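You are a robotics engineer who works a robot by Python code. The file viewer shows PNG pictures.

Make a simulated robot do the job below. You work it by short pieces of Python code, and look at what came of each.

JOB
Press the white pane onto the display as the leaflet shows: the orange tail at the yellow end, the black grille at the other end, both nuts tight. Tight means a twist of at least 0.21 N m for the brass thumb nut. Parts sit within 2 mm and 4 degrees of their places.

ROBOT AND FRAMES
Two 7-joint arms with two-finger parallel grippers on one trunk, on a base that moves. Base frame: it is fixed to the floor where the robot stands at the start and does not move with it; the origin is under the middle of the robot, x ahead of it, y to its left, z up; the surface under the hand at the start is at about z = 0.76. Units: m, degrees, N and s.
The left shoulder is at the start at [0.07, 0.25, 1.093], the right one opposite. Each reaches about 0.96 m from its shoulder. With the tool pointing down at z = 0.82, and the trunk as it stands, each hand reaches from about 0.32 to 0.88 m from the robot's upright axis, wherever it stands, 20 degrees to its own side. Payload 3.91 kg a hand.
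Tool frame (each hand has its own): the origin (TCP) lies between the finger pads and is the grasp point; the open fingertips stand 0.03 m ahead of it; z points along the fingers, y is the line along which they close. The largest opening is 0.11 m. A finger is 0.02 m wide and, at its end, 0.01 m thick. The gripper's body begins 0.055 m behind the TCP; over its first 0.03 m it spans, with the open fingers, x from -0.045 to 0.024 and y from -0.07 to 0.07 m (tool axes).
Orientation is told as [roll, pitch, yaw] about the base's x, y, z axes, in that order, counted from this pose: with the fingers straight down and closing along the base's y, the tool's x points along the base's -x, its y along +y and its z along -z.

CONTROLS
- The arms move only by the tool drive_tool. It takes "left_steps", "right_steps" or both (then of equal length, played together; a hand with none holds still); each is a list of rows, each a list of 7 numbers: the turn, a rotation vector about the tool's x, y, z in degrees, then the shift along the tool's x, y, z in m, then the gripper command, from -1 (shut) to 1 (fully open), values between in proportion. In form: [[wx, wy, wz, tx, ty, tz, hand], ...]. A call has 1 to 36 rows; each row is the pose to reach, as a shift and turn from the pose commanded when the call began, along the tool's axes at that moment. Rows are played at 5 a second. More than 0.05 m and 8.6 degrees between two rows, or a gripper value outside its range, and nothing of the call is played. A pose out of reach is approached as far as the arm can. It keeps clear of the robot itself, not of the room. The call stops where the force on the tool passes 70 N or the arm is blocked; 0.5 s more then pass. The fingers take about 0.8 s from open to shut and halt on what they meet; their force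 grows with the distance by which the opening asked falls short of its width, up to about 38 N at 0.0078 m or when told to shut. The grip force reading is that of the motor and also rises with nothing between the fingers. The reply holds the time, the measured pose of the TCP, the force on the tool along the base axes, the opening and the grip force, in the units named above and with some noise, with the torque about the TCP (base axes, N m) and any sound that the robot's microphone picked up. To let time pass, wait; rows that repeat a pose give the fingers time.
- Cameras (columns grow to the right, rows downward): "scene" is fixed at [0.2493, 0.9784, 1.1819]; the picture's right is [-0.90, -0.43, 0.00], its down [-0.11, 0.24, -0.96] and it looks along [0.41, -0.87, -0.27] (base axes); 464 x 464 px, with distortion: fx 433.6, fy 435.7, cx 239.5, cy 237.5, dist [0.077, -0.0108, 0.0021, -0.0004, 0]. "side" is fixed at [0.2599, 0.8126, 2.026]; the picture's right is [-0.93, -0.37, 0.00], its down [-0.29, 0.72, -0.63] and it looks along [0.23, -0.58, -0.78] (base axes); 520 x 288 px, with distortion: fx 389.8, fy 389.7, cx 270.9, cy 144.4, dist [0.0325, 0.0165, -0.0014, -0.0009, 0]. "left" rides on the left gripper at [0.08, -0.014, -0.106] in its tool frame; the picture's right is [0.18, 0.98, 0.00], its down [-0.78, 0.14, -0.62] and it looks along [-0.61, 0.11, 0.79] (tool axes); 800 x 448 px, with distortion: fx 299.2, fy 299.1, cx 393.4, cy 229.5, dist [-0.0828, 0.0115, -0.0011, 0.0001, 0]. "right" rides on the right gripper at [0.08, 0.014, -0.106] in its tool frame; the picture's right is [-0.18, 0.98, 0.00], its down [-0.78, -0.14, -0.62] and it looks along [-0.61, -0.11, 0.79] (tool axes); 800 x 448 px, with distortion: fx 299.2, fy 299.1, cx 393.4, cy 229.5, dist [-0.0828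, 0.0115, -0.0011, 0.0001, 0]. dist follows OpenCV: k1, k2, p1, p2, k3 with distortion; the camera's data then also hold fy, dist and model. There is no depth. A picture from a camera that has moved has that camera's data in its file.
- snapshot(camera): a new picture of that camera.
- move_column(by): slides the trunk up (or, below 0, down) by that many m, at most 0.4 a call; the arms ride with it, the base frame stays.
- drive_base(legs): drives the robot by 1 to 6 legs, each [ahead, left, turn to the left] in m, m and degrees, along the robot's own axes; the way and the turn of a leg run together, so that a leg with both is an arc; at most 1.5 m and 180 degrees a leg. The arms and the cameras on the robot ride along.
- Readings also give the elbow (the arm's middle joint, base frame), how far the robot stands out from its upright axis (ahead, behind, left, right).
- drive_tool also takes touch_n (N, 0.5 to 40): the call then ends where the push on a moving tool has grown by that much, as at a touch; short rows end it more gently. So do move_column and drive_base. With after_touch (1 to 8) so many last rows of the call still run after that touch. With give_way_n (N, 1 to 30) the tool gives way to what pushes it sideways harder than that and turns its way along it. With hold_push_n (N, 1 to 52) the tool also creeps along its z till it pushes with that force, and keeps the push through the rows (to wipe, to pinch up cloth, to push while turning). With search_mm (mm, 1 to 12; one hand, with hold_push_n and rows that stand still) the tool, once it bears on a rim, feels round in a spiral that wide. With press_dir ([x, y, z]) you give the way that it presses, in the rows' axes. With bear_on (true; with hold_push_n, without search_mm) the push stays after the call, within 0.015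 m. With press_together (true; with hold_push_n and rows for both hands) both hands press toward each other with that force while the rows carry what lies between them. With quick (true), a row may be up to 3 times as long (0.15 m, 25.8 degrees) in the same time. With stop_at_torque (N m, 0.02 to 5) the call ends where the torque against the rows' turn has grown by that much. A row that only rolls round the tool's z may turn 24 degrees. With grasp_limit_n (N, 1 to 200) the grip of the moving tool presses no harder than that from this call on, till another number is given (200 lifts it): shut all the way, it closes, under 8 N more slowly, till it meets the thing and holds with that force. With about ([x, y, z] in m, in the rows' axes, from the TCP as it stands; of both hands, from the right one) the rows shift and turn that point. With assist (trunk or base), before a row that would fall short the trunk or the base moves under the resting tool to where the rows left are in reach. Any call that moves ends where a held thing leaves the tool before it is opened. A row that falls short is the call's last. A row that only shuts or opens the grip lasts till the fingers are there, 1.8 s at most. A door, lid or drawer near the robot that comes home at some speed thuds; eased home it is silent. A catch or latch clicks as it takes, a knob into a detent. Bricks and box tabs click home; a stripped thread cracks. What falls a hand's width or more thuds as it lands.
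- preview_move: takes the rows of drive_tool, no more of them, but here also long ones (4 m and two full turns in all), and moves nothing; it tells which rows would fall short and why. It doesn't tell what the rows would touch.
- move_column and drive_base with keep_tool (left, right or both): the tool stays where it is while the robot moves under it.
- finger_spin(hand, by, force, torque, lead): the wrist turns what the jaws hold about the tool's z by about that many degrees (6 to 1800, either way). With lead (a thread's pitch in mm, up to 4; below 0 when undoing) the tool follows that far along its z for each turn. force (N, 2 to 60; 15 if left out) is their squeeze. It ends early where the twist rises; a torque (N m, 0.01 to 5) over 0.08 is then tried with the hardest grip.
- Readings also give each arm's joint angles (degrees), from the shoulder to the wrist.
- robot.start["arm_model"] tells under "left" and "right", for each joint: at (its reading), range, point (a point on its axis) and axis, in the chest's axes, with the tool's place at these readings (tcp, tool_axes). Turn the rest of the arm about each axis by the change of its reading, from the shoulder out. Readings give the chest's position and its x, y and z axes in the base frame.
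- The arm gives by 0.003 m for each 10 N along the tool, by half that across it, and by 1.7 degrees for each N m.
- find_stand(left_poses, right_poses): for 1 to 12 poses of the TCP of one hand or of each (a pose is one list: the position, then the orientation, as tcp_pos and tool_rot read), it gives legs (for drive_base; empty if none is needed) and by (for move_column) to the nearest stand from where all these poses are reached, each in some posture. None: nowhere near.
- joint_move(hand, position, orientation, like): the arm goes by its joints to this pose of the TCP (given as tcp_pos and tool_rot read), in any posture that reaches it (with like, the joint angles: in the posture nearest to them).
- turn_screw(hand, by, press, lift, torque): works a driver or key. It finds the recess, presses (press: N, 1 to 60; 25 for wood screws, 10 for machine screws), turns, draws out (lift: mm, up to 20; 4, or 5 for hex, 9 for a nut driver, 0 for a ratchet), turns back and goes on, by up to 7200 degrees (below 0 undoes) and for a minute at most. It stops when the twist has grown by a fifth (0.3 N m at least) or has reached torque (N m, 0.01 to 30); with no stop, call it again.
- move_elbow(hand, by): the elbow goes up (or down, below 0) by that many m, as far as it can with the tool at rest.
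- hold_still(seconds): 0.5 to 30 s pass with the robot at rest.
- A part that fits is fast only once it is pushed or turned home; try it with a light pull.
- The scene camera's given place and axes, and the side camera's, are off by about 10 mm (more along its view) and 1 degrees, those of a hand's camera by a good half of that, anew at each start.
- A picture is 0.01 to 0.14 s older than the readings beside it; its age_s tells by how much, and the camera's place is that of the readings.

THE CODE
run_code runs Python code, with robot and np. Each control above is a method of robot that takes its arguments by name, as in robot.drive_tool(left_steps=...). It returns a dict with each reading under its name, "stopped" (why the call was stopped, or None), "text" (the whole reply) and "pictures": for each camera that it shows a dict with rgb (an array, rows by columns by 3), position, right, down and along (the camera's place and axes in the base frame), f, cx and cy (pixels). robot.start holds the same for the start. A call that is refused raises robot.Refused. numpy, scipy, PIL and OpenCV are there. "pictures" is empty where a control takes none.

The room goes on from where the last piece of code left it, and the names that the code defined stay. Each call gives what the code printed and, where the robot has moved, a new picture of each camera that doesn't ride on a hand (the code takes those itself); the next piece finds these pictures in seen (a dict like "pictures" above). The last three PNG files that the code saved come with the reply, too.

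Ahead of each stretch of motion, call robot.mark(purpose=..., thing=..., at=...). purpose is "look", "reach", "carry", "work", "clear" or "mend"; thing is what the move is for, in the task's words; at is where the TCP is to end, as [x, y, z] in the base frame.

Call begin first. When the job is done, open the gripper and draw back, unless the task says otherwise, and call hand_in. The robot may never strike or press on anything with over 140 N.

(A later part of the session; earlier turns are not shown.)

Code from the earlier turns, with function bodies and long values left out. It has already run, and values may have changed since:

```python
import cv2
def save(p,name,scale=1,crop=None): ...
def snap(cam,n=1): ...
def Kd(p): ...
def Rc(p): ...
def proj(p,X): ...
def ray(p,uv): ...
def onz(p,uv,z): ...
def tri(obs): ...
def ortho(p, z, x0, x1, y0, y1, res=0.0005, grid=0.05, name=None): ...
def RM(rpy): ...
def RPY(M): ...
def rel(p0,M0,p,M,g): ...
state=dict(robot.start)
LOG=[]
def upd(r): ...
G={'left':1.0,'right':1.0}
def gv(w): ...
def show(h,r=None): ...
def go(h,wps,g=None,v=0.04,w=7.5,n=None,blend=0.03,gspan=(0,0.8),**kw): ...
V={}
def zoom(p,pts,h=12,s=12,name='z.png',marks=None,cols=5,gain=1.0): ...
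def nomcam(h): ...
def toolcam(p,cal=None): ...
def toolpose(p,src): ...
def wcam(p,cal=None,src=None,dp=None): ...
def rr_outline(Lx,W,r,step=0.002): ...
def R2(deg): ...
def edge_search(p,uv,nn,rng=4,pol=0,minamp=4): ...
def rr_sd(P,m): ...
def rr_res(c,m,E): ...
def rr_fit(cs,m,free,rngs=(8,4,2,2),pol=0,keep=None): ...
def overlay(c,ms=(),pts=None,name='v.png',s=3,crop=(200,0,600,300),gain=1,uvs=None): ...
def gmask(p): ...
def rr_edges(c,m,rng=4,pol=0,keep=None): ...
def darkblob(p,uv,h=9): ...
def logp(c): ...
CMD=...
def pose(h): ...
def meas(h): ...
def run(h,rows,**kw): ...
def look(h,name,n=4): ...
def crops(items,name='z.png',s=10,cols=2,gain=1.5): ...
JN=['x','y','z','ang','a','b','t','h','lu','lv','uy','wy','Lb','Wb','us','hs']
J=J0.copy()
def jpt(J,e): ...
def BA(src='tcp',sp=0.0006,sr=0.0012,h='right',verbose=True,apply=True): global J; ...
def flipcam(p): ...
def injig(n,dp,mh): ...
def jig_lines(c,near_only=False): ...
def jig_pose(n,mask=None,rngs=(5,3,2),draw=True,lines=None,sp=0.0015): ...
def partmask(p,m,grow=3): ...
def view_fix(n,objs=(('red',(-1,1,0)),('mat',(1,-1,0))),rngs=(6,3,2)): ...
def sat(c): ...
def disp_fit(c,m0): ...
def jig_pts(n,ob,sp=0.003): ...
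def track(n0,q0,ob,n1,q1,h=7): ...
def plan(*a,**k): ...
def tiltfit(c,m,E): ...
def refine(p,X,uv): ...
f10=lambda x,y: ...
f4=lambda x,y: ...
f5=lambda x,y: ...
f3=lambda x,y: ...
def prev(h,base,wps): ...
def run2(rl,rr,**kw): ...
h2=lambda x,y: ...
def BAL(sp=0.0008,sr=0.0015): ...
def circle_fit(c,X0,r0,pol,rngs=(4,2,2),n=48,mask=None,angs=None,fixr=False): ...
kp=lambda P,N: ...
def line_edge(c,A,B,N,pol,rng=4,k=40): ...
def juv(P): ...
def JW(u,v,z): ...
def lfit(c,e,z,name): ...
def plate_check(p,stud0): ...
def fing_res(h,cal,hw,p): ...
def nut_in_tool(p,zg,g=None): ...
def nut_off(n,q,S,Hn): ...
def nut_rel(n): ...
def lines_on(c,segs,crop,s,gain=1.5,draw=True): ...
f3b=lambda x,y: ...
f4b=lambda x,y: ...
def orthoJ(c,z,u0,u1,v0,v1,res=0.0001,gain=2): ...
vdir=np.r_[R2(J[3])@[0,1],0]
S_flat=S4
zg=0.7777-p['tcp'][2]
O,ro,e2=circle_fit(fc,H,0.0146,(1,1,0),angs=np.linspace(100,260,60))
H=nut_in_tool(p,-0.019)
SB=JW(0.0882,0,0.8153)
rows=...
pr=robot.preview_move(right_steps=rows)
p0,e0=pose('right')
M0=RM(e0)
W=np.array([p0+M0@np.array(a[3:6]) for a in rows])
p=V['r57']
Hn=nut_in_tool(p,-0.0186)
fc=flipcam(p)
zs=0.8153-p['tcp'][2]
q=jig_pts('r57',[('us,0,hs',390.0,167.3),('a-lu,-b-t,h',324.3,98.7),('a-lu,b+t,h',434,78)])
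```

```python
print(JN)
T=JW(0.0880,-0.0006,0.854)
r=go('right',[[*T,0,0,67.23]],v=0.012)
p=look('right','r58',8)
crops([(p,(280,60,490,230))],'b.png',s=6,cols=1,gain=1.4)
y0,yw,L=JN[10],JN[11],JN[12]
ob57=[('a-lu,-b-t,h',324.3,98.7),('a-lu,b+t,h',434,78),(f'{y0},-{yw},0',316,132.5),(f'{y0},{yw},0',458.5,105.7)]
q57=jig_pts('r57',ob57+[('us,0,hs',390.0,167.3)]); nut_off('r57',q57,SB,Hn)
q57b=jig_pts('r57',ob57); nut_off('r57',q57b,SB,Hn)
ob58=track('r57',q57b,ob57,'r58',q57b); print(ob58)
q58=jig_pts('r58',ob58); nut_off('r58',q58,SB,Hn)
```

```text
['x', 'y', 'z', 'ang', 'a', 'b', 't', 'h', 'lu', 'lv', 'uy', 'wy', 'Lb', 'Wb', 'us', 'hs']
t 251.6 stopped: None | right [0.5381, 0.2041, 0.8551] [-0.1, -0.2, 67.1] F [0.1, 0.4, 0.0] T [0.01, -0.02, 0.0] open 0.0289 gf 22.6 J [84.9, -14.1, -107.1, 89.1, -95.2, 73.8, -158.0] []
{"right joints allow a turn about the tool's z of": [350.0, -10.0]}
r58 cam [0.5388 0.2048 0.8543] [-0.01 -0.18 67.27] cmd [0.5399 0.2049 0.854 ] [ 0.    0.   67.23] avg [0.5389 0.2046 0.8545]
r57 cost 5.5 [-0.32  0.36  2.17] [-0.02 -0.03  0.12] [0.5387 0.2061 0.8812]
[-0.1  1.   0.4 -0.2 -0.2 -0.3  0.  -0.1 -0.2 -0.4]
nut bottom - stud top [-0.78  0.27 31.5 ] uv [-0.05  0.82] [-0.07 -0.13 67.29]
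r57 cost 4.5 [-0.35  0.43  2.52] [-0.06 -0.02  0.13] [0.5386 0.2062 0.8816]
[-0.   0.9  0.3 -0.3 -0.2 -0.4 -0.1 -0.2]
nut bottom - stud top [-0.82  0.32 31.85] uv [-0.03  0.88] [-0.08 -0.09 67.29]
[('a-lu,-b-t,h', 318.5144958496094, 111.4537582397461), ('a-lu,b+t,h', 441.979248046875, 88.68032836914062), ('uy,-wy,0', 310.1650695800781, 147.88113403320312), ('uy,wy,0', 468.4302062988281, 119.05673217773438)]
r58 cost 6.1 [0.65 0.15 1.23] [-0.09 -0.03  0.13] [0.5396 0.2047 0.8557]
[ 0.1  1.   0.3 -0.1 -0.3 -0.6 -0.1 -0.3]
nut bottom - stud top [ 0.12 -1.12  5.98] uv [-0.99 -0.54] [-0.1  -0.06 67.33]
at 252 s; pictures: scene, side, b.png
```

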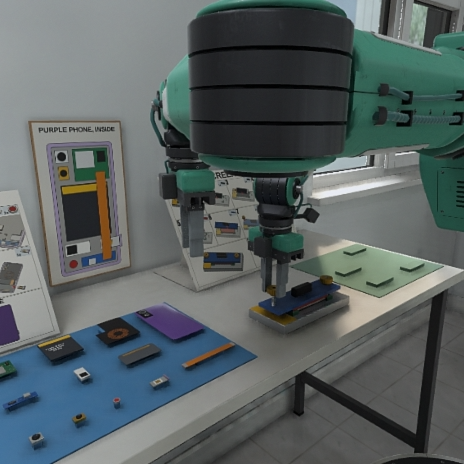

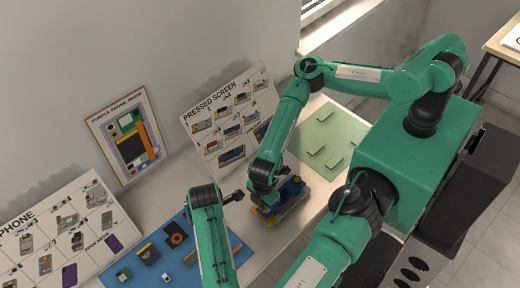

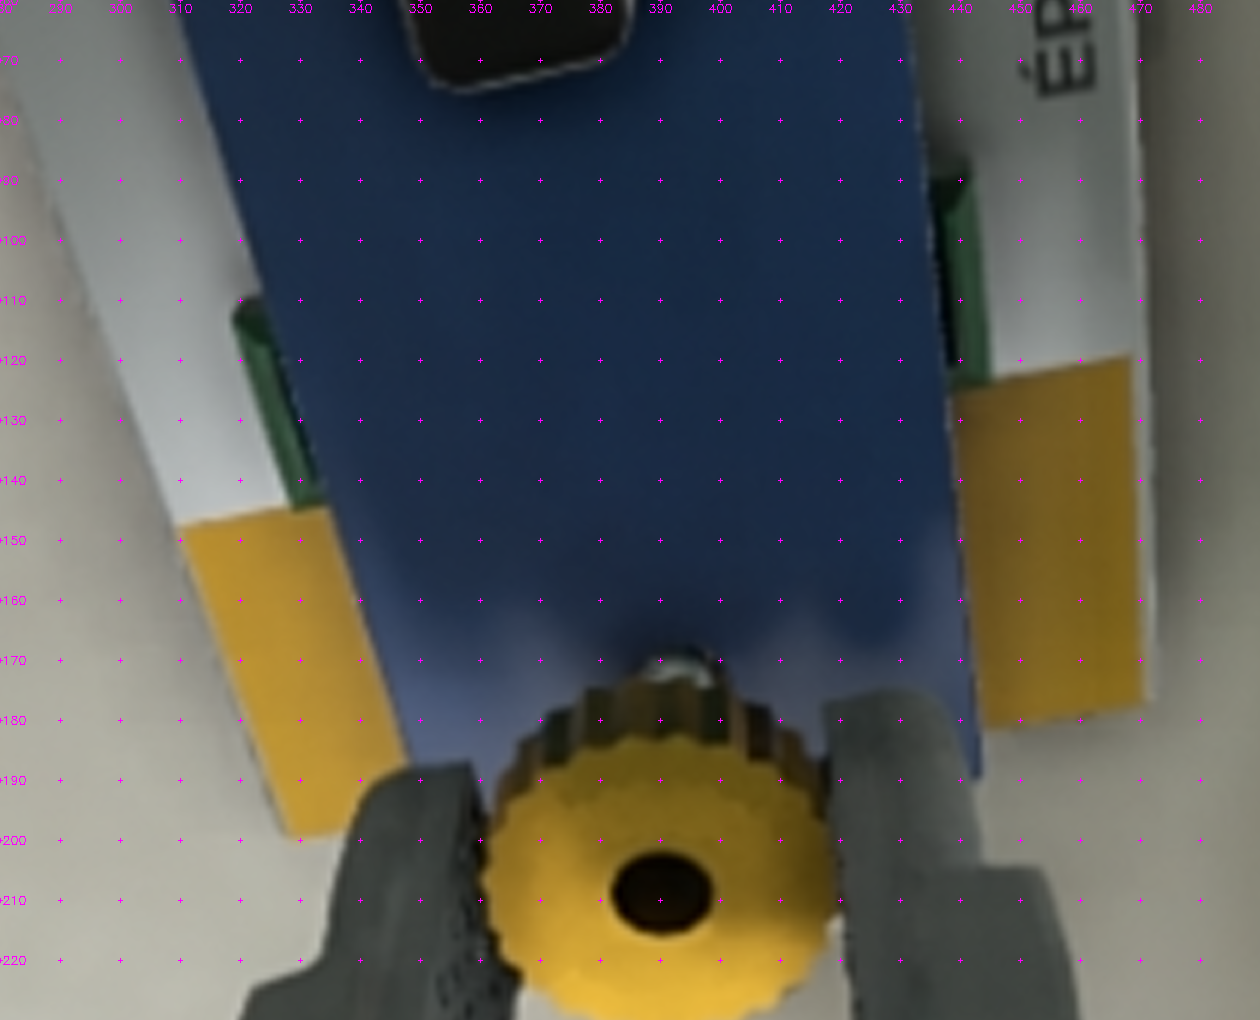

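```python
T1=JW(0.0885,-0.0004,0.851); T2=JW(0.0885,-0.0004,0.8365)
r=go('right',[[*T1,0,0,67.23],[*T2,0,0,67.23]],v=0.002,blend=0.002,touch_n=4)
p=look('right','r59',8)
crops([(p,(280,60,490,250))],'b.png',s=6,cols=1,gain=1.4)
ob59=track('r58',q58,ob58,'r59',q58)
q59=jig_pts('r59',ob59); nut_off('r59',q59,SB,Hn)
S4=snap('scene',12); crops([(S4,(245,265,355,335))],'c.png',s=10,cols=1,gain=1.6)
```

```text
t 254.0 stopped: stopped in row 9 (right hand): the force on the tool changed by as much as was asked; the commanded pose now lies on the row's line, as far along as the tool got | right [0.5398, 0.2061, 0.8418] [0.1, -0.2, 67.1] F [-2.3, 2.2, -0.4] T [0.09, 0.06, -0.01] open 0.0289 gf 21.7 J [83.7, -14.4, -108.2, 88.0, -95.9, 72.9, -158.5] []
CMD reset [0.5404 0.2059 0.8412]
{"right joints allow a turn about the tool's z of": [350.0, -10.0], 'stopped in row 9 (right hand)': "the force on the tool changed by as much as was asked; the commanded pose now lies on the row's line, as far along as the tool got"}
r59 cam [0.5409 0.2056 0.8406] [ 0.03 -0.32 67.1 ] cmd [0.5404 0.2059 0.8412] [ 0.    0.   67.23] avg [0.5404 0.2059 0.8412]
r59 cost 4.7 [0.09 0.05 0.79] [-0.04 -0.03  0.14] [0.5404 0.2059 0.842 ]
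[ 0.4  0.8 -0.1 -0.5 -0.4 -0.4  0.1  0. ]
nut bottom - stud top [ 0.96  0.11 -7.69] uv [ 0.48 -0.84] [-0.   -0.15 67.29]
at 254 s; pictures: scene, side, b.png, c.png
```

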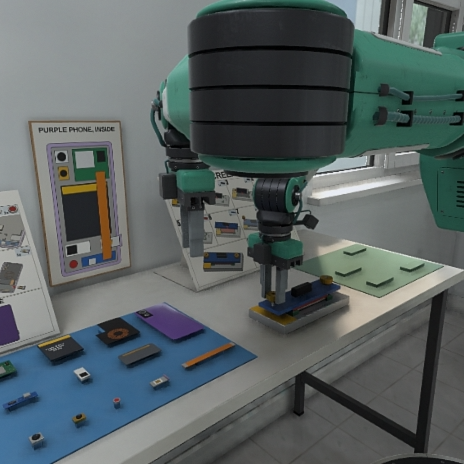

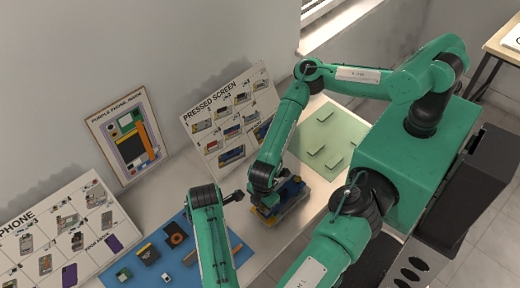

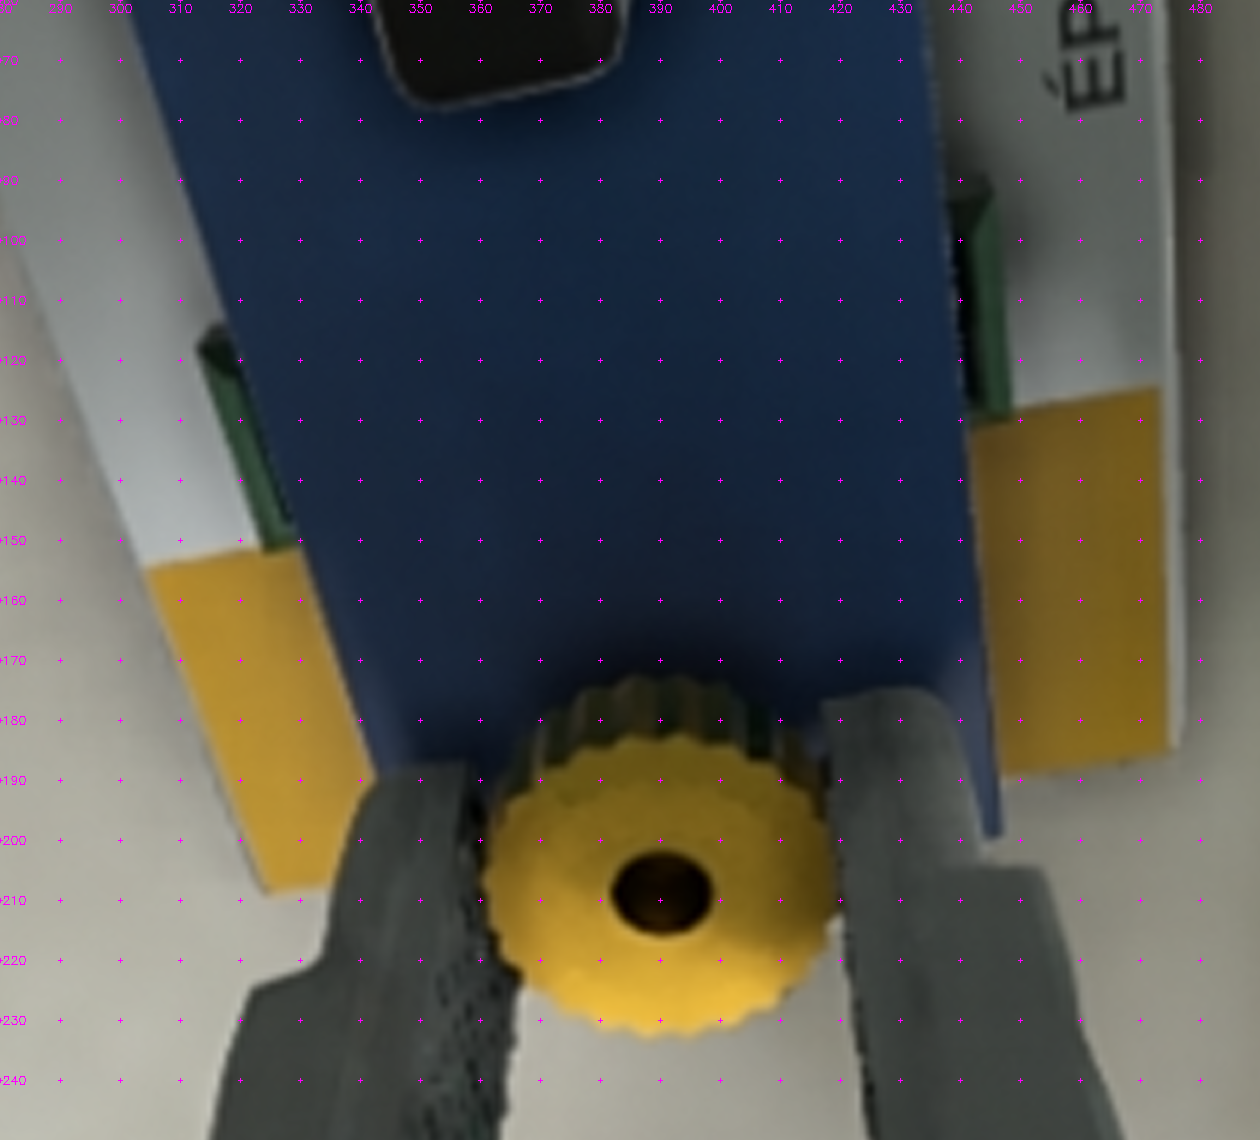

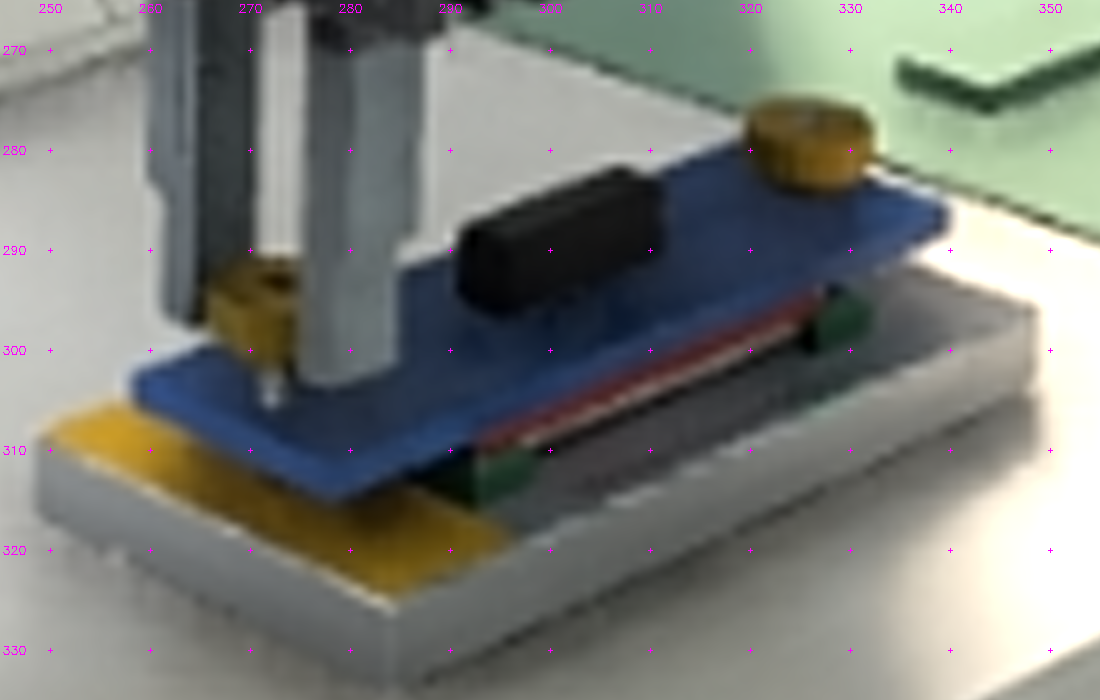

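```python
c=CMD['right'][0]; udir=np.r_[R2(J[3])[:,0],0]
T1=c+0.0005*vdir+[0,0,-0.001]; T2=T1+[0,0,-0.004]
r=go('right',[[*T1,0,0,67.23],[*T2,0,0,67.23]],v=0.001,blend=0.001,touch_n=5)
p=look('right','r60',8)
crops([(p,(280,60,490,250))],'b.png',s=6,cols=1,gain=1.4)
ob60=track('r59',q59,ob59,'r60',q59)
q60=jig_pts('r60',ob60); nut_off('r60',q60,SB,Hn)
```

```text
t 255.7 stopped: None | right [0.5384, 0.2057, 0.8353] [-0.1, -0.2, 67.1] F [1.6, 1.2, -1.8] T [0.04, -0.03, 0.05] open 0.0285 gf 21.5 J [83.5, -14.4, -108.6, 88.1, -96.4, 72.6, -158.1] []
{"right joints allow a turn about the tool's z of": [350.0, -10.0]}
r60 cam [0.5407 0.2052 0.837 ] [-0.1  -0.29 67.26] cmd [0.5399 0.2061 0.8362] [ 0.    0.   67.23] avg [0.5397 0.2056 0.8362]
r60 cost 3.9 [0.12 0.38 1.51] [-0.   -0.01  0.09] [0.5398 0.206  0.8377]
[ 0.3  0.6 -0.2 -0.6 -0.3 -0.3  0.2  0.3]
nut bottom - stud top [  0.35   0.23 -12.01] uv [ 0.35 -0.23] [-0.08 -0.16 67.28]
at 256 s; pictures: scene, side, b.png
```

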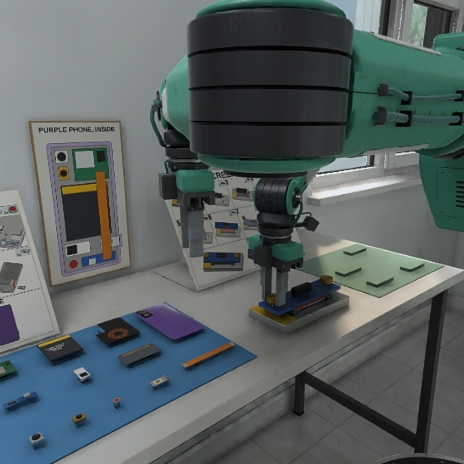

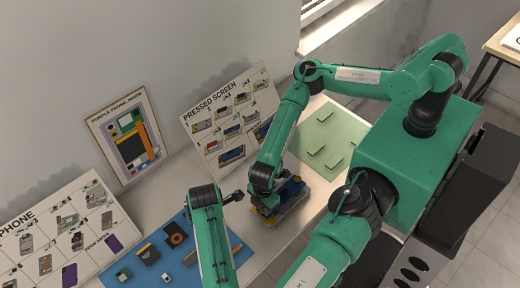

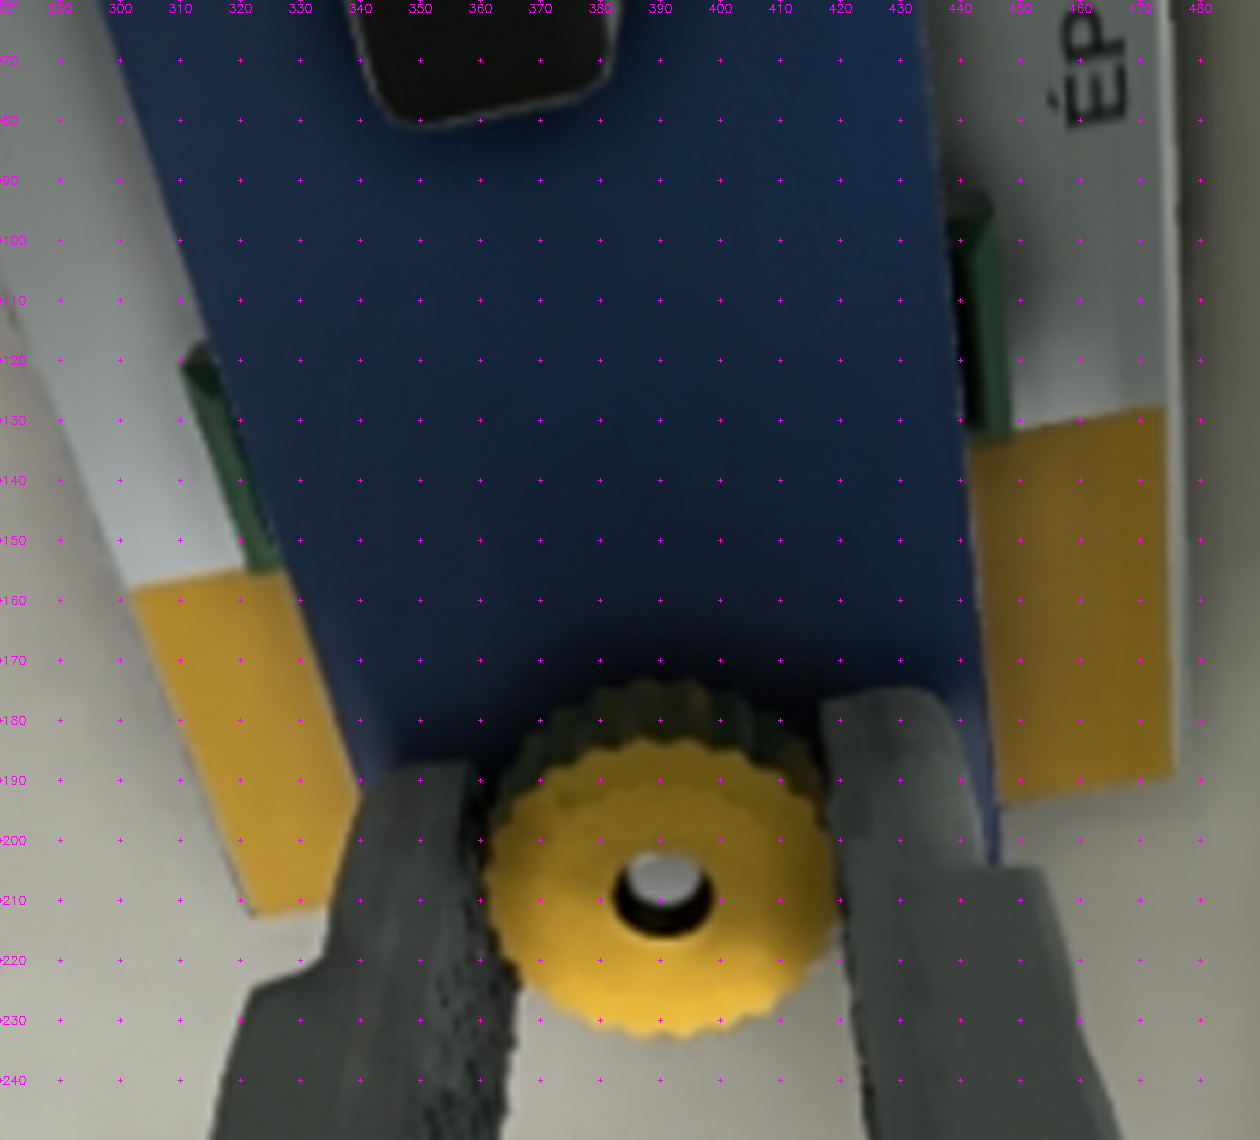

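```python
for i,l in enumerate(LOG):
    if 'right_tcp_pos' in l and abs(l['right_tcp_pos'][0]-0.4712)<0.004 and abs(l['right_tcp_pos'][1]-0.0427)<0.004 and (i==0 or l['clock']!=LOG[i-1]['clock']):
        print(i,l['clock'],l['right_tcp_pos'],l['right_tool_rot'],l['right_force'],l['right_wrist_torque'],l['right_opening'],l.get('fingers rolled'),l.get('strokes'),str(l['stopped'])[:150])
names=[n for n in V if V[n].get('hand')=='right' and abs(V[n]['tcp'][0]-0.4712)<0.004 and abs(V[n]['tcp'][1]-0.0427)<0.004 and V[n]['tcp'][2]<0.845]
print([(n,V[n]['tcp'].round(4).tolist()) for n in names])
crops([(V[n],(355,168,425,238)) for n in names+['r60']],'b.png',s=5,cols=4,gain=1.2)
for n in names+['r60']: nut_rel(n)
```

```text
53 112.3 [0.4706, 0.0445, 0.8775] [0.3, 0.2, -112.8] [-0.4, 0.4, -0.9] [0.0, 0.02, 0.02] 0.0289 None None None
54 115.9 [0.4717, 0.042, 0.8385] [0.3, 0.2, -112.8] [-0.2, 1.1, -0.7] [0.04, 0.03, 0.01] 0.0289 None None None
55 117.1 [0.4718, 0.042, 0.8385] [0.2, 0.2, -112.8] [-0.2, 0.6, -1.0] [0.02, 0.0, 0.0] 0.0289 None None stopped in row 3 (right hand): the force on the tool changed by as much as was asked; the commanded pose now lies on the row's line, as far along as t
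56 183.6 [0.4707, 0.0431, 0.8354] [0.4, 0.2, -142.6] [0.0, -0.1, -0.1] [0.01, -0.02, -0.03] 0.0459 1470.0 11 None
57 209.6 [0.4707, 0.0431, 0.8349] [0.5, 0.1, -122.1] [-0.8, 0.4, 0.1] [-0.02, -0.02, -0.01] 0.0445 395.0 5 the twist at the wrist rose to the torque asked for
58 227.8 [0.4707, 0.0431, 0.8366] [1.0, -0.4, -81.5] [-0.6, -0.4, -0.1] [0.05, -0.01, 0.02] 0.0445 -400.0 4 None
59 233.7 [0.4691, 0.0418, 0.8397] [-0.7, 0.0, 53.8] [-0.3, -0.8, 0.2] [0.01, 0.04, 0.03] 0.0445 -135.0 2 None
[('r45', [0.4716, 0.0419, 0.838]), ('r46', [0.472, 0.042, 0.838]), ('r47', [0.4711, 0.0432, 0.8347]), ('r48', [0.4713, 0.0425, 0.8343]), ('r49', [0.4716, 0.0433, 0.837]), ('r50', [0.4703, 0.0428, 0.8393])]
circle [ 0.00052 -0.00008  0.0031 ] 30
circle [-0.00216  0.00044  0.0146 ] 60
r45 stud in tool [ 0.0005 -0.0001 -0.0227] nut top below stud top by mm -3.54
circle [ 0.00052 -0.00009  0.0031 ] 30
circle [-0.00217  0.00043  0.0146 ] 60
r46 stud in tool [ 0.0005 -0.0001 -0.0227] nut top below stud top by mm -3.56
circle [-0.00009 -0.00022  0.0031 ] 30
circle [ 0.00107 -0.00025  0.0146 ] 60
r47 stud in tool [-0.0001 -0.0002 -0.0194] nut top below stud top by mm 1.5
circle [-0.00032  0.       0.0031 ] 30
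circle [ 0.00211 -0.00023  0.0146 ] 60
r48 stud in tool [-0.0003  0.     -0.019 ] nut top below stud top by mm 3.13
circle [-0.00018  0.00013  0.0031 ] 30
circle [0.00081 0.00012 0.0146 ] 60
r49 stud in tool [-0.0002  0.0001 -0.0217] nut top below stud top by mm 1.3
circle [-0.00036  0.00038  0.0031 ] 30
circle [0.00044 0.00016 0.0146 ] 60
r50 stud in tool [-0.0004  0.0004 -0.024 ] nut top below stud top by mm 1.06
circle [ 0.00104 -0.00011  0.0031 ] 30
circle [-0.00156  0.00038  0.0146 ] 60
r60 stud in tool [ 0.001  -0.0001 -0.0209] nut top below stud top by mm -3.4
at 256 s; pictures: b.png
```

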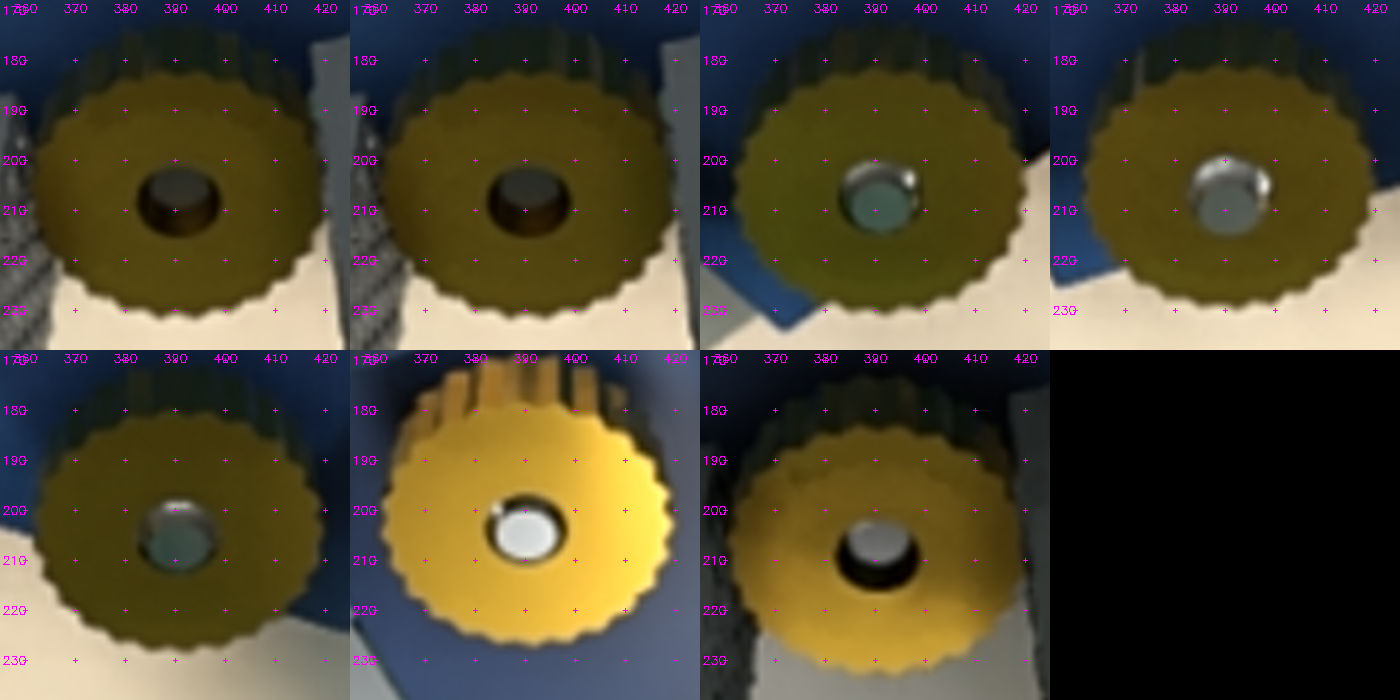

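```python
robot.mark(purpose='work',thing='second brass thumb nut',at=[float(SB[0]),float(SB[1]),0.832])
r=upd(robot.finger_spin(hand='right',by=1470,force=15,lead=1.25)); CMD['right']=meas('right'); G['right']=gv(state['right_opening'])
show('right',r); print(r.get('fingers rolled'),r.get('strokes')); print(r['text'][:900])
p=look('right','r61',8); save(p,'a.png',2); nut_rel('r61')
crops([(p,(345,160,435,250))],'b.png',s=8,cols=1,gain=1.3)
S4=snap('scene',12); crops([(S4,(245,265,355,335))],'c.png',s=10,cols=1,gain=1.6)
```

```text
t 312.8 stopped: None | right [0.5389, 0.2072, 0.8338] [0.4, 0.6, -82.7] F [-0.3, -0.3, -0.3] T [0.03, 0.0, -0.01] open 0.0446 gf 0.0 J [81.1, -13.7, -107.2, 88.0, -98.9, 73.9, -8.5] []
1470.0 9
clock: 312.8
left_tcp_pos: [0.5989, 0.4201, 0.9993]
left_tool_rot: [0.0, 0.5, 45.3]
left_force: [-0.4, 0.5, -0.2]
left_mean force: [-0.05, 0.12, -0.36]
left_wrist_torque: [-0.02, 0.0, 0.0]
left_opening: 0.0405
left_grip_force: 0.1
left_joint angles: [61.9, 92.2, -62.1, 129.7, 90.9, -89.0, 98.4]
left_elbow: [0.3579, 0.7015, 1.2015]
right_tcp_pos: [0.5389, 0.2072, 0.8338]
right_tool_rot: [0.4, 0.6, -82.7]
right_force: [-0.3, -0.3, -0.3]
right_mean force: [-0.18, -0.78, 0.25]
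right_wrist_torque: [0.03, 0.0, -0.01]
right_opening: 0.0446
right_grip_force: 0.0
right_joint angles: [81.1, -13.7, -107.2, 88.0, -98.9, 73.9, -8.5]
right_elbow: [0.5077, -0.156, 1.1272]
trunk travel left (down, up): [-0.625, 0.315]
robot x, y, heading: [0.1081, 0.0958, -15.8]
stands out: [0.518, 0.29, 0.727, 0.319]
chest position: [0.1145, 0.0983, 1.1889]
chest axes: [[0.9638, -0.2667, -0.0029], [0.2667, 0.9638, -0.0
r61 cam [0.5408 0.2051 0.8323] [  0.43   0.73 -82.64] cmd [0.5398 0.2062 0.833 ] [  0.41   0.66 -82.67] avg [0.5398 0.2062 0.833 ]
circle [-0.00098  0.00039  0.0031 ] 30
circle [-0.00013  0.00022  0.0146 ] 60
r61 stud in tool [-0.001   0.0004 -0.0177] nut top below stud top by mm 1.07
at 313 s; pictures: scene, side, a.png, b.png, c.png
```

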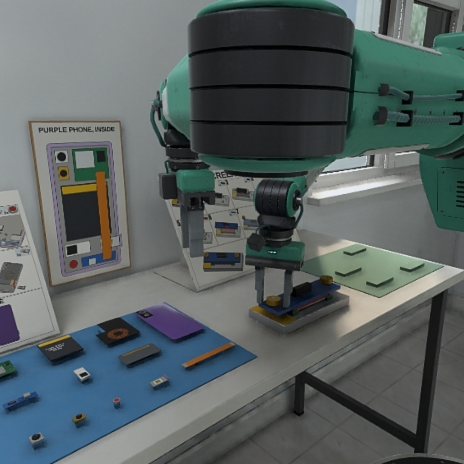

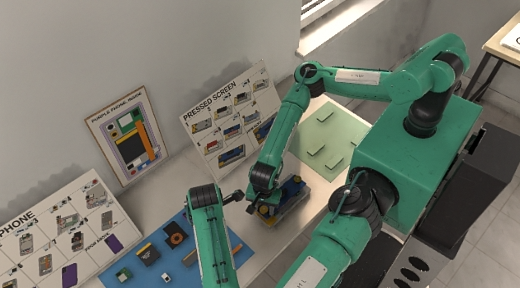

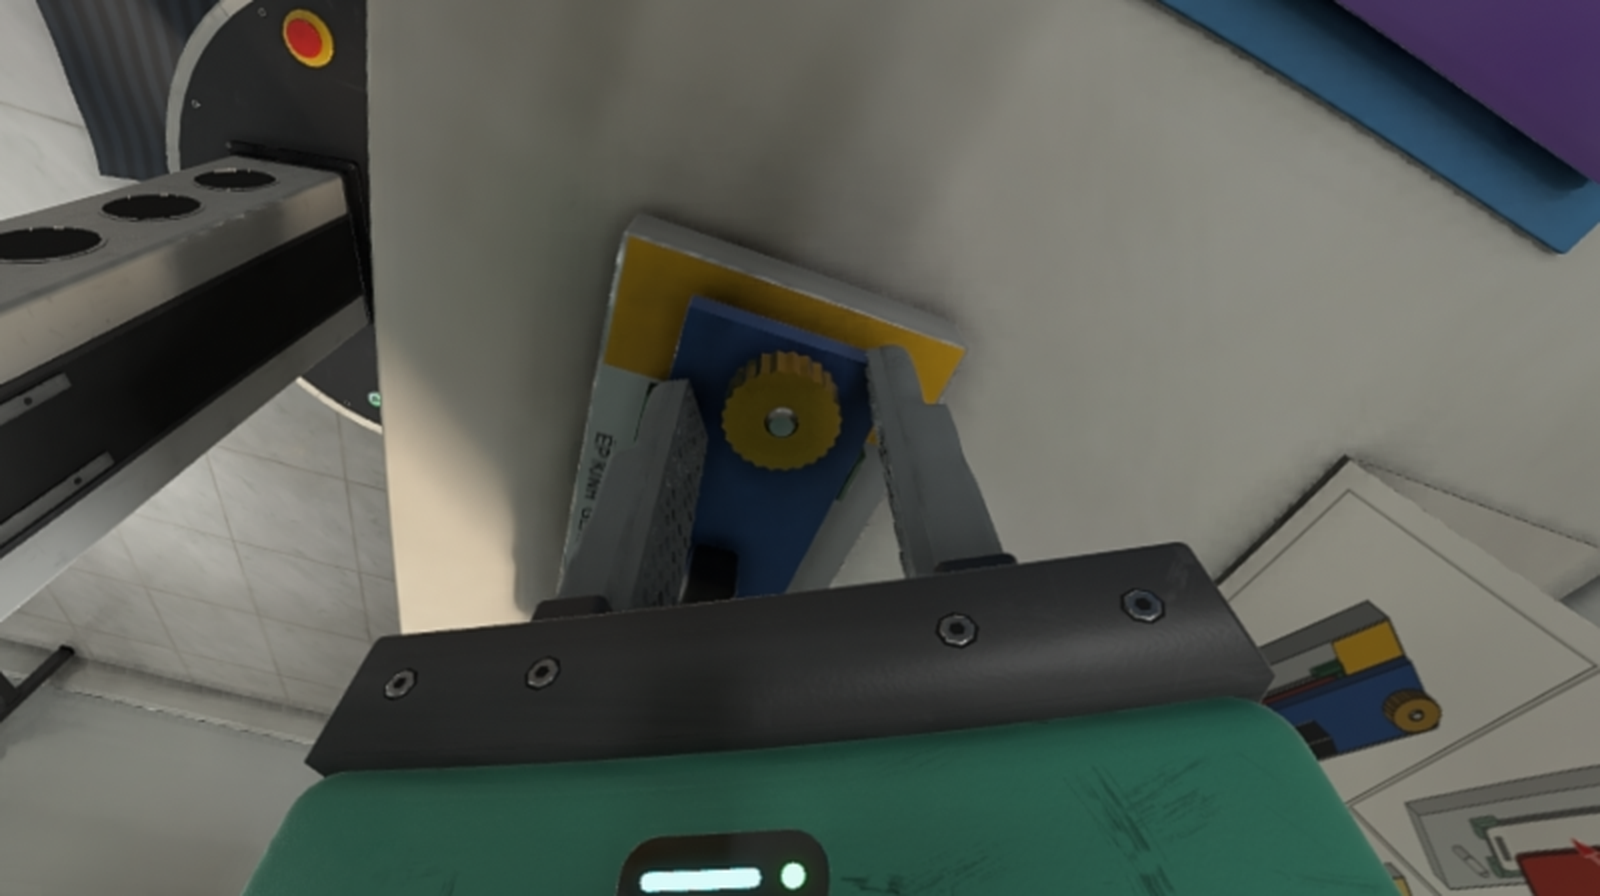

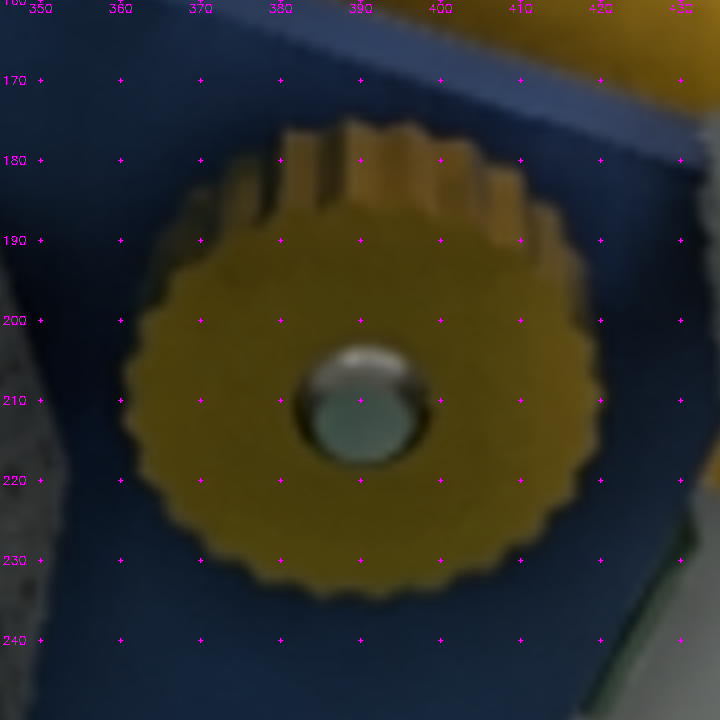

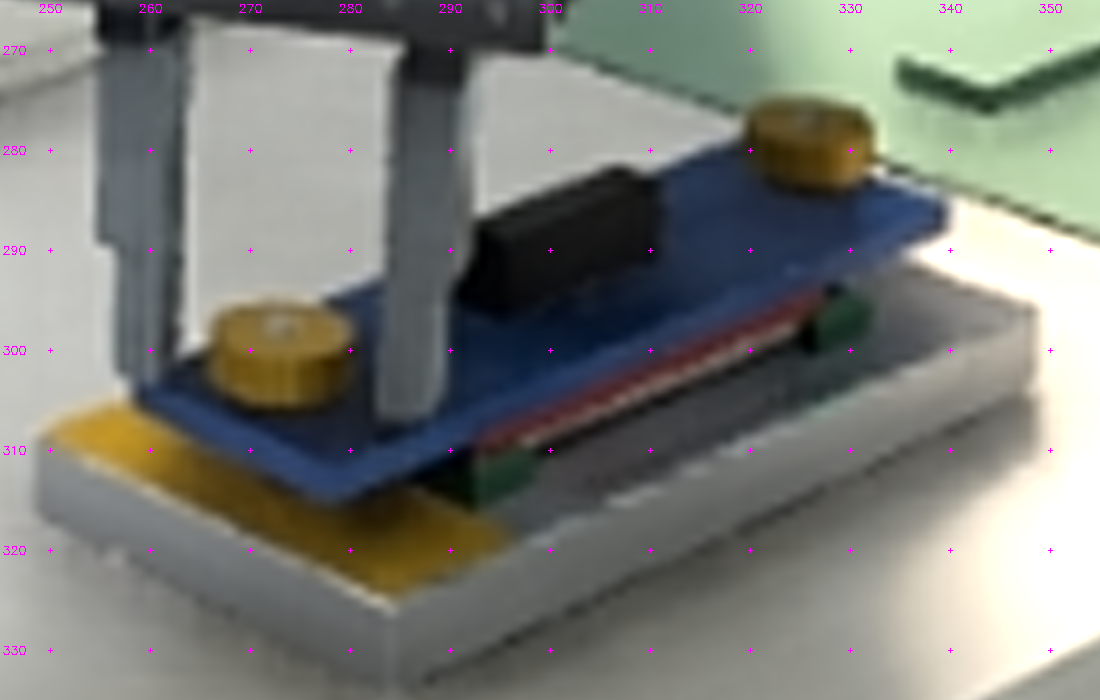

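```python
S5=snap('scene',24)
def blue(p):
    a=p['rgb'].astype(np.float32); return a
def edge_v(p,u0,u1,v0,v1,f):
    a=p['rgb'].astype(np.float32)[v0:v1,u0:u1]; c=f(a)
    g=np.abs(np.diff(c,axis=0))**2; w=g/g.sum(0); return (w*(np.arange(v0,v1-1)[:,None]+0.5)).sum(0).mean()
f=lambda a:a[...,0]
for nm,p in (('flat',S_flat),('now',S5)):
    print(nm,'near top',round(edge_v(p,335,339,281,288,f),2),'near bottom',round(edge_v(p,335,339,287,292,f),2),'far top',round(edge_v(p,279,281,291,297,f),2),'far bottom',round(edge_v(p,279,283,313,319,lambda a:a[...,2]-a[...,0]),2))
crops([(S_flat,(305,268,350,303)),(S5,(305,268,350,303)),(S_flat,(250,290,295,325)),(S5,(250,290,295,325))],'c.png',s=14,cols=2,gain=1.5)
```

```text
flat near top 283.5 near bottom 289.6 far top 294.09 far bottom 314.98
now near top 283.3 near bottom 289.34 far top 294.11 far bottom 314.87
at 313 s; pictures: c.png
```

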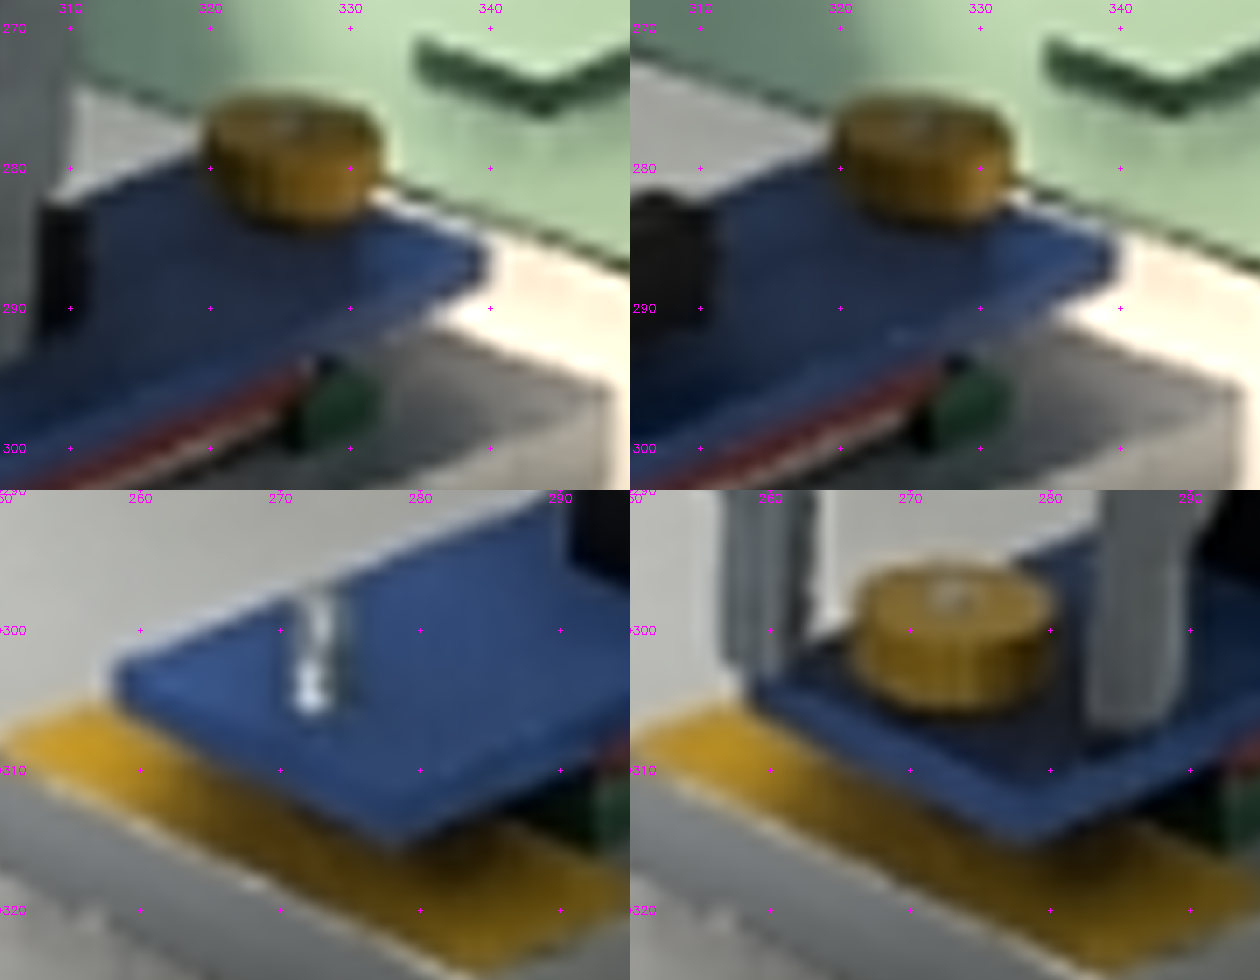

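```python
sc=[k for k,v in list(globals().items()) if isinstance(v,dict) and 'rgb' in v and v['rgb'].shape[:2]==(464,464)]
print(sc, [k for k,v in V.items() if v['rgb'].shape[:2]==(464,464)])
sc=[k for k in sc if k not in('p','S4','S_flat')]
crops([(globals()[k],(283,285,338,320)) for k in sc],'c.png',s=12,cols=2,gain=1.8)
print([(k,V[k]['tcp'].round(3).tolist(),round(V[k]['rot'][2])) for k in list(V)[-32:] if 'tcp' in V[k]])
```

```text
['S0', 'S1', 'p', 'S2', 'sc', 'S3', 'SC', 'S4', 'S_tilt', 'S_half', 'S_flat', 'S5'] []
Traceback (most recent call last):
  File "code102", line 5, in <module>
    crops([(globals()[k],(283,285,338,320)) for k in sc],'c.png',s=12,cols=2,gain=1.8)
    ~~~~~^^^^^^^^^^^^^^^^^^^^^^^^^^^^^^^^^^^^^^^^^^^^^^^^^^^^^^^^^^^^^^^^^^^^^^^^^^^^^
  File "code16", line 7, in crops
    t=np.clip(cv2.remap(p['rgb'].astype(np.float32),X_.astype(np.float32),Y_.astype(np.float32),cv2.INTER_CUBIC)*gain,0,255).astype(np.uint8).copy()
                        ~^^^^^^^
TypeError: list indices must be integers or slices, not str
at 313 s; pictures: none, as the robot has not moved
```

```python
ks=['S1','S2','S3','S_tilt','S_half','S5']
crops([(globals()[k],(283,285,338,320)) for k in ks],'c.png',s=12,cols=2,gain=1.8)
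print([(k,V[k]['tcp'].round(3).tolist(),round(V[k]['rot'][2])) for k in list(V)[-32:] if 'tcp' in V[k]])
```

```text
[('r39', [0.505, 0.122, 0.817], -113), ('l1', [0.654, 0.117, 1.189], 0), ('l2', [0.658, 0.36, 1.07], 60), ('r40', [0.384, -0.268, 0.85], -113), ('l3', [0.841, 0.268, 1.07], 44), ('r41', [0.391, -0.266, 0.85], -112), ('l4', [0.948, 0.25, 0.845], 70), ('l5', [0.949, 0.257, 0.801], 70), ('l6', [0.949, 0.256, 0.801], 70), ('l7', [0.498, 0.108, 0.868], 67), ('l8', [0.5, 0.11, 0.862], 67), ('l9', [0.501, 0.111, 0.832], 67), ('r42', [0.385, -0.266, 0.797], -112), ('r43', [0.383, -0.266, 0.797], -112), ('r44', [0.471, 0.043, 0.878], -113), ('r45', [0.472, 0.042, 0.838], -113), ('r46', [0.472, 0.042, 0.838], -113), ('r47', [0.471, 0.043, 0.835], -143), ('r48', [0.471, 0.043, 0.834], -122), ('r49', [0.472, 0.043, 0.837], -82), ('r50', [0.47, 0.043, 0.839], 54), ('r51', [0.508, 0.133, 0.836], 67), ('r52', [0.508, 0.133, 0.836], 67), ('r53', [0.508, 0.134, 0.837], 67), ('r54', [0.385, -0.338, 0.825], 0), ('r55', [0.387, -0.337, 0.796], 0), ('r56', [0.387, -0.338, 0.796], 0), ('r57', [0.539, 0.206, 0.879], 67), ('r58', [0.539, 0.205, 0.854], 67), ('r59', [0.54, 0.206, 0.841], 67), ('r60', [0.54, 0.206, 0.836], 67), ('r61', [0.54, 0.206, 0.833], -83)]
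at 313 s; pictures: c.png
```

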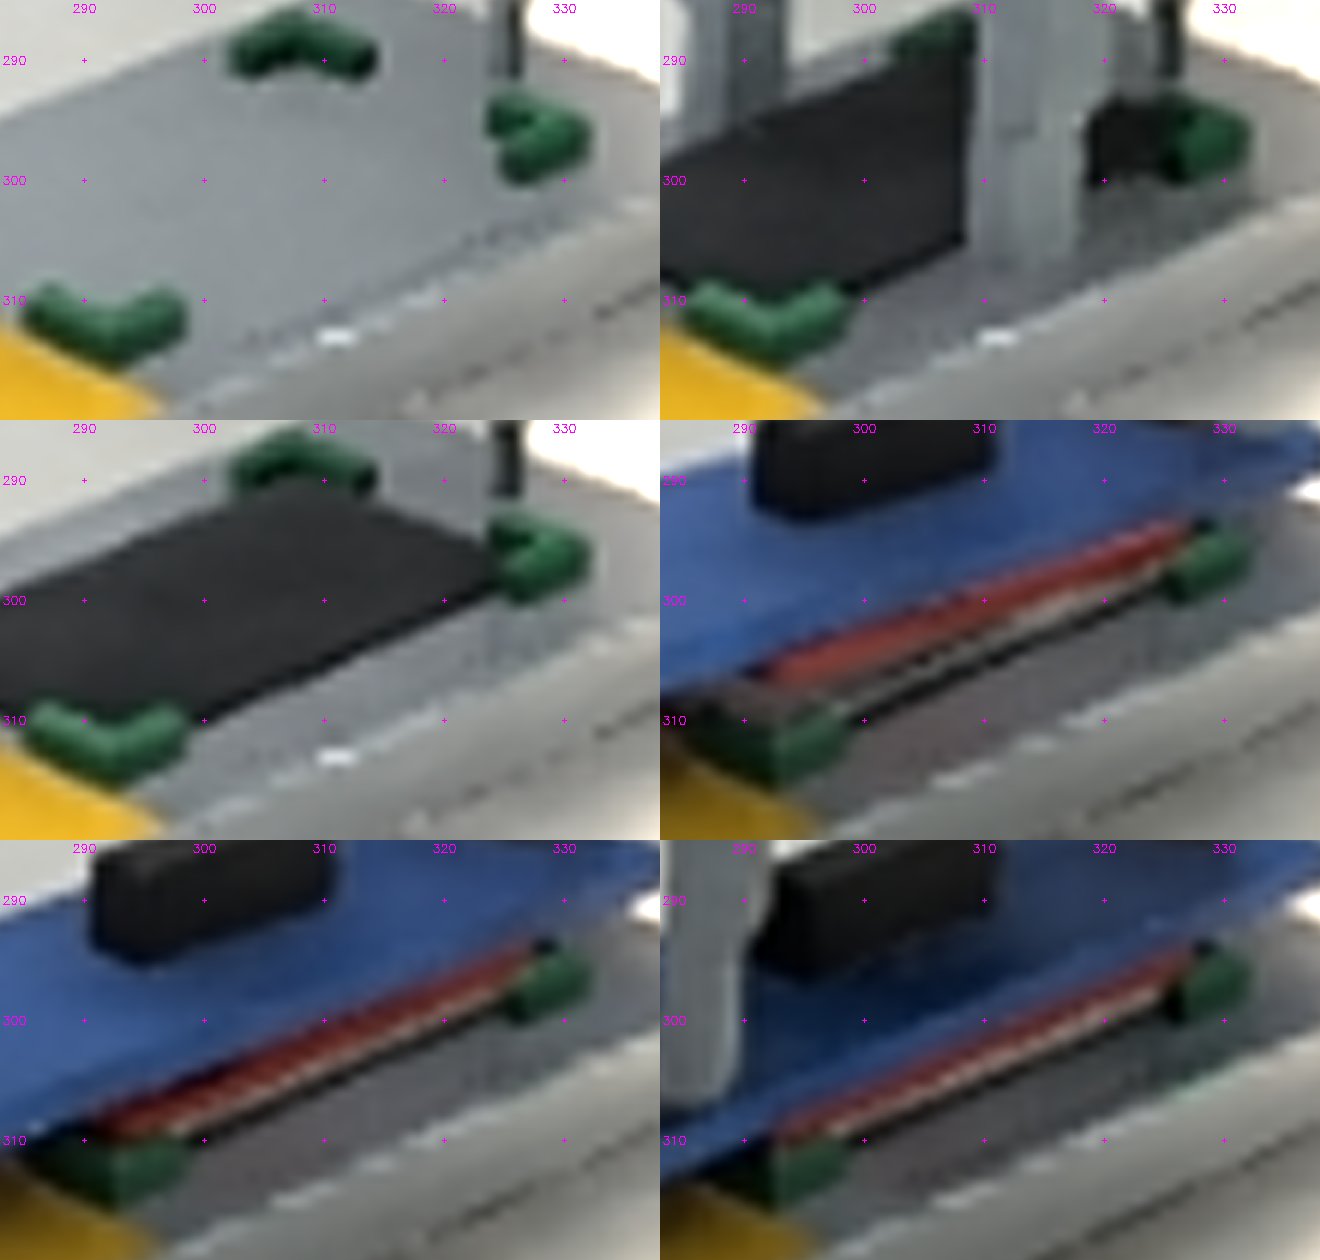

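```python
def prof(p,u0,u1):
    us=np.arange(u0,u1,0.25); ds=np.arange(-5,5.01,0.1)
    U,D=np.meshgrid(us,ds); Vv=308.3-0.432*(U-300)+D
    return ds,cv2.remap(p['rgb'].astype(np.float32),U.astype(np.float32),Vv.astype(np.float32),cv2.INTER_CUBIC).mean(1)
def pk(ds,y,lo,hi):
    m=(ds>lo)&(ds<hi); i=np.argmax(np.where(m,y,-1e9)); c=np.polyfit(ds[i-4:i+5],y[i-4:i+5],2); return -c[1]/2/c[0]
for seg in ((300,307),(308,315),(316,323)):
    for k in ('S_half','S_flat','S5'):
        ds,a=prof(globals()[k],*seg); g=a[:,1]; dg=np.gradient(g)
        print(seg,k,'red/white',round(pk(ds,dg,-1.8,0.3),2),'white peak',round(pk(ds,g,-1,1),2),'white/black',round(pk(ds,-dg,0,2),2),'black/floor',round(pk(ds,dg,1.5,4),2))
```

```text
(300, 307) S_half red/white -0.91 white peak -0.21 white/black 0.62 black/floor 2.36
(300, 307) S_flat red/white -0.72 white peak -0.03 white/black 0.78 black/floor 2.41
(300, 307) S5 red/white -0.89 white peak -0.2 white/black 0.65 black/floor 2.34
(308, 315) S_half red/white -1.06 white peak -0.28 white/black 0.55 black/floor 2.08
(308, 315) S_flat red/white -0.78 white peak -0.04 white/black 0.73 black/floor 2.18
(308, 315) S5 red/white -0.94 white peak -0.16 white/black 0.68 black/floor 2.24
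(316, 323) S_half red/white -1.06 white peak -0.3 white/black 0.51 black/floor 2.14
(316, 323) S_flat red/white -0.78 white peak -0.04 white/black 0.77 black/floor 2.34
(316, 323) S5 red/white -1.01 white peak -0.17 white/black 0.75 black/floor 2.35
at 313 s; pictures: none, as the robot has not moved
```

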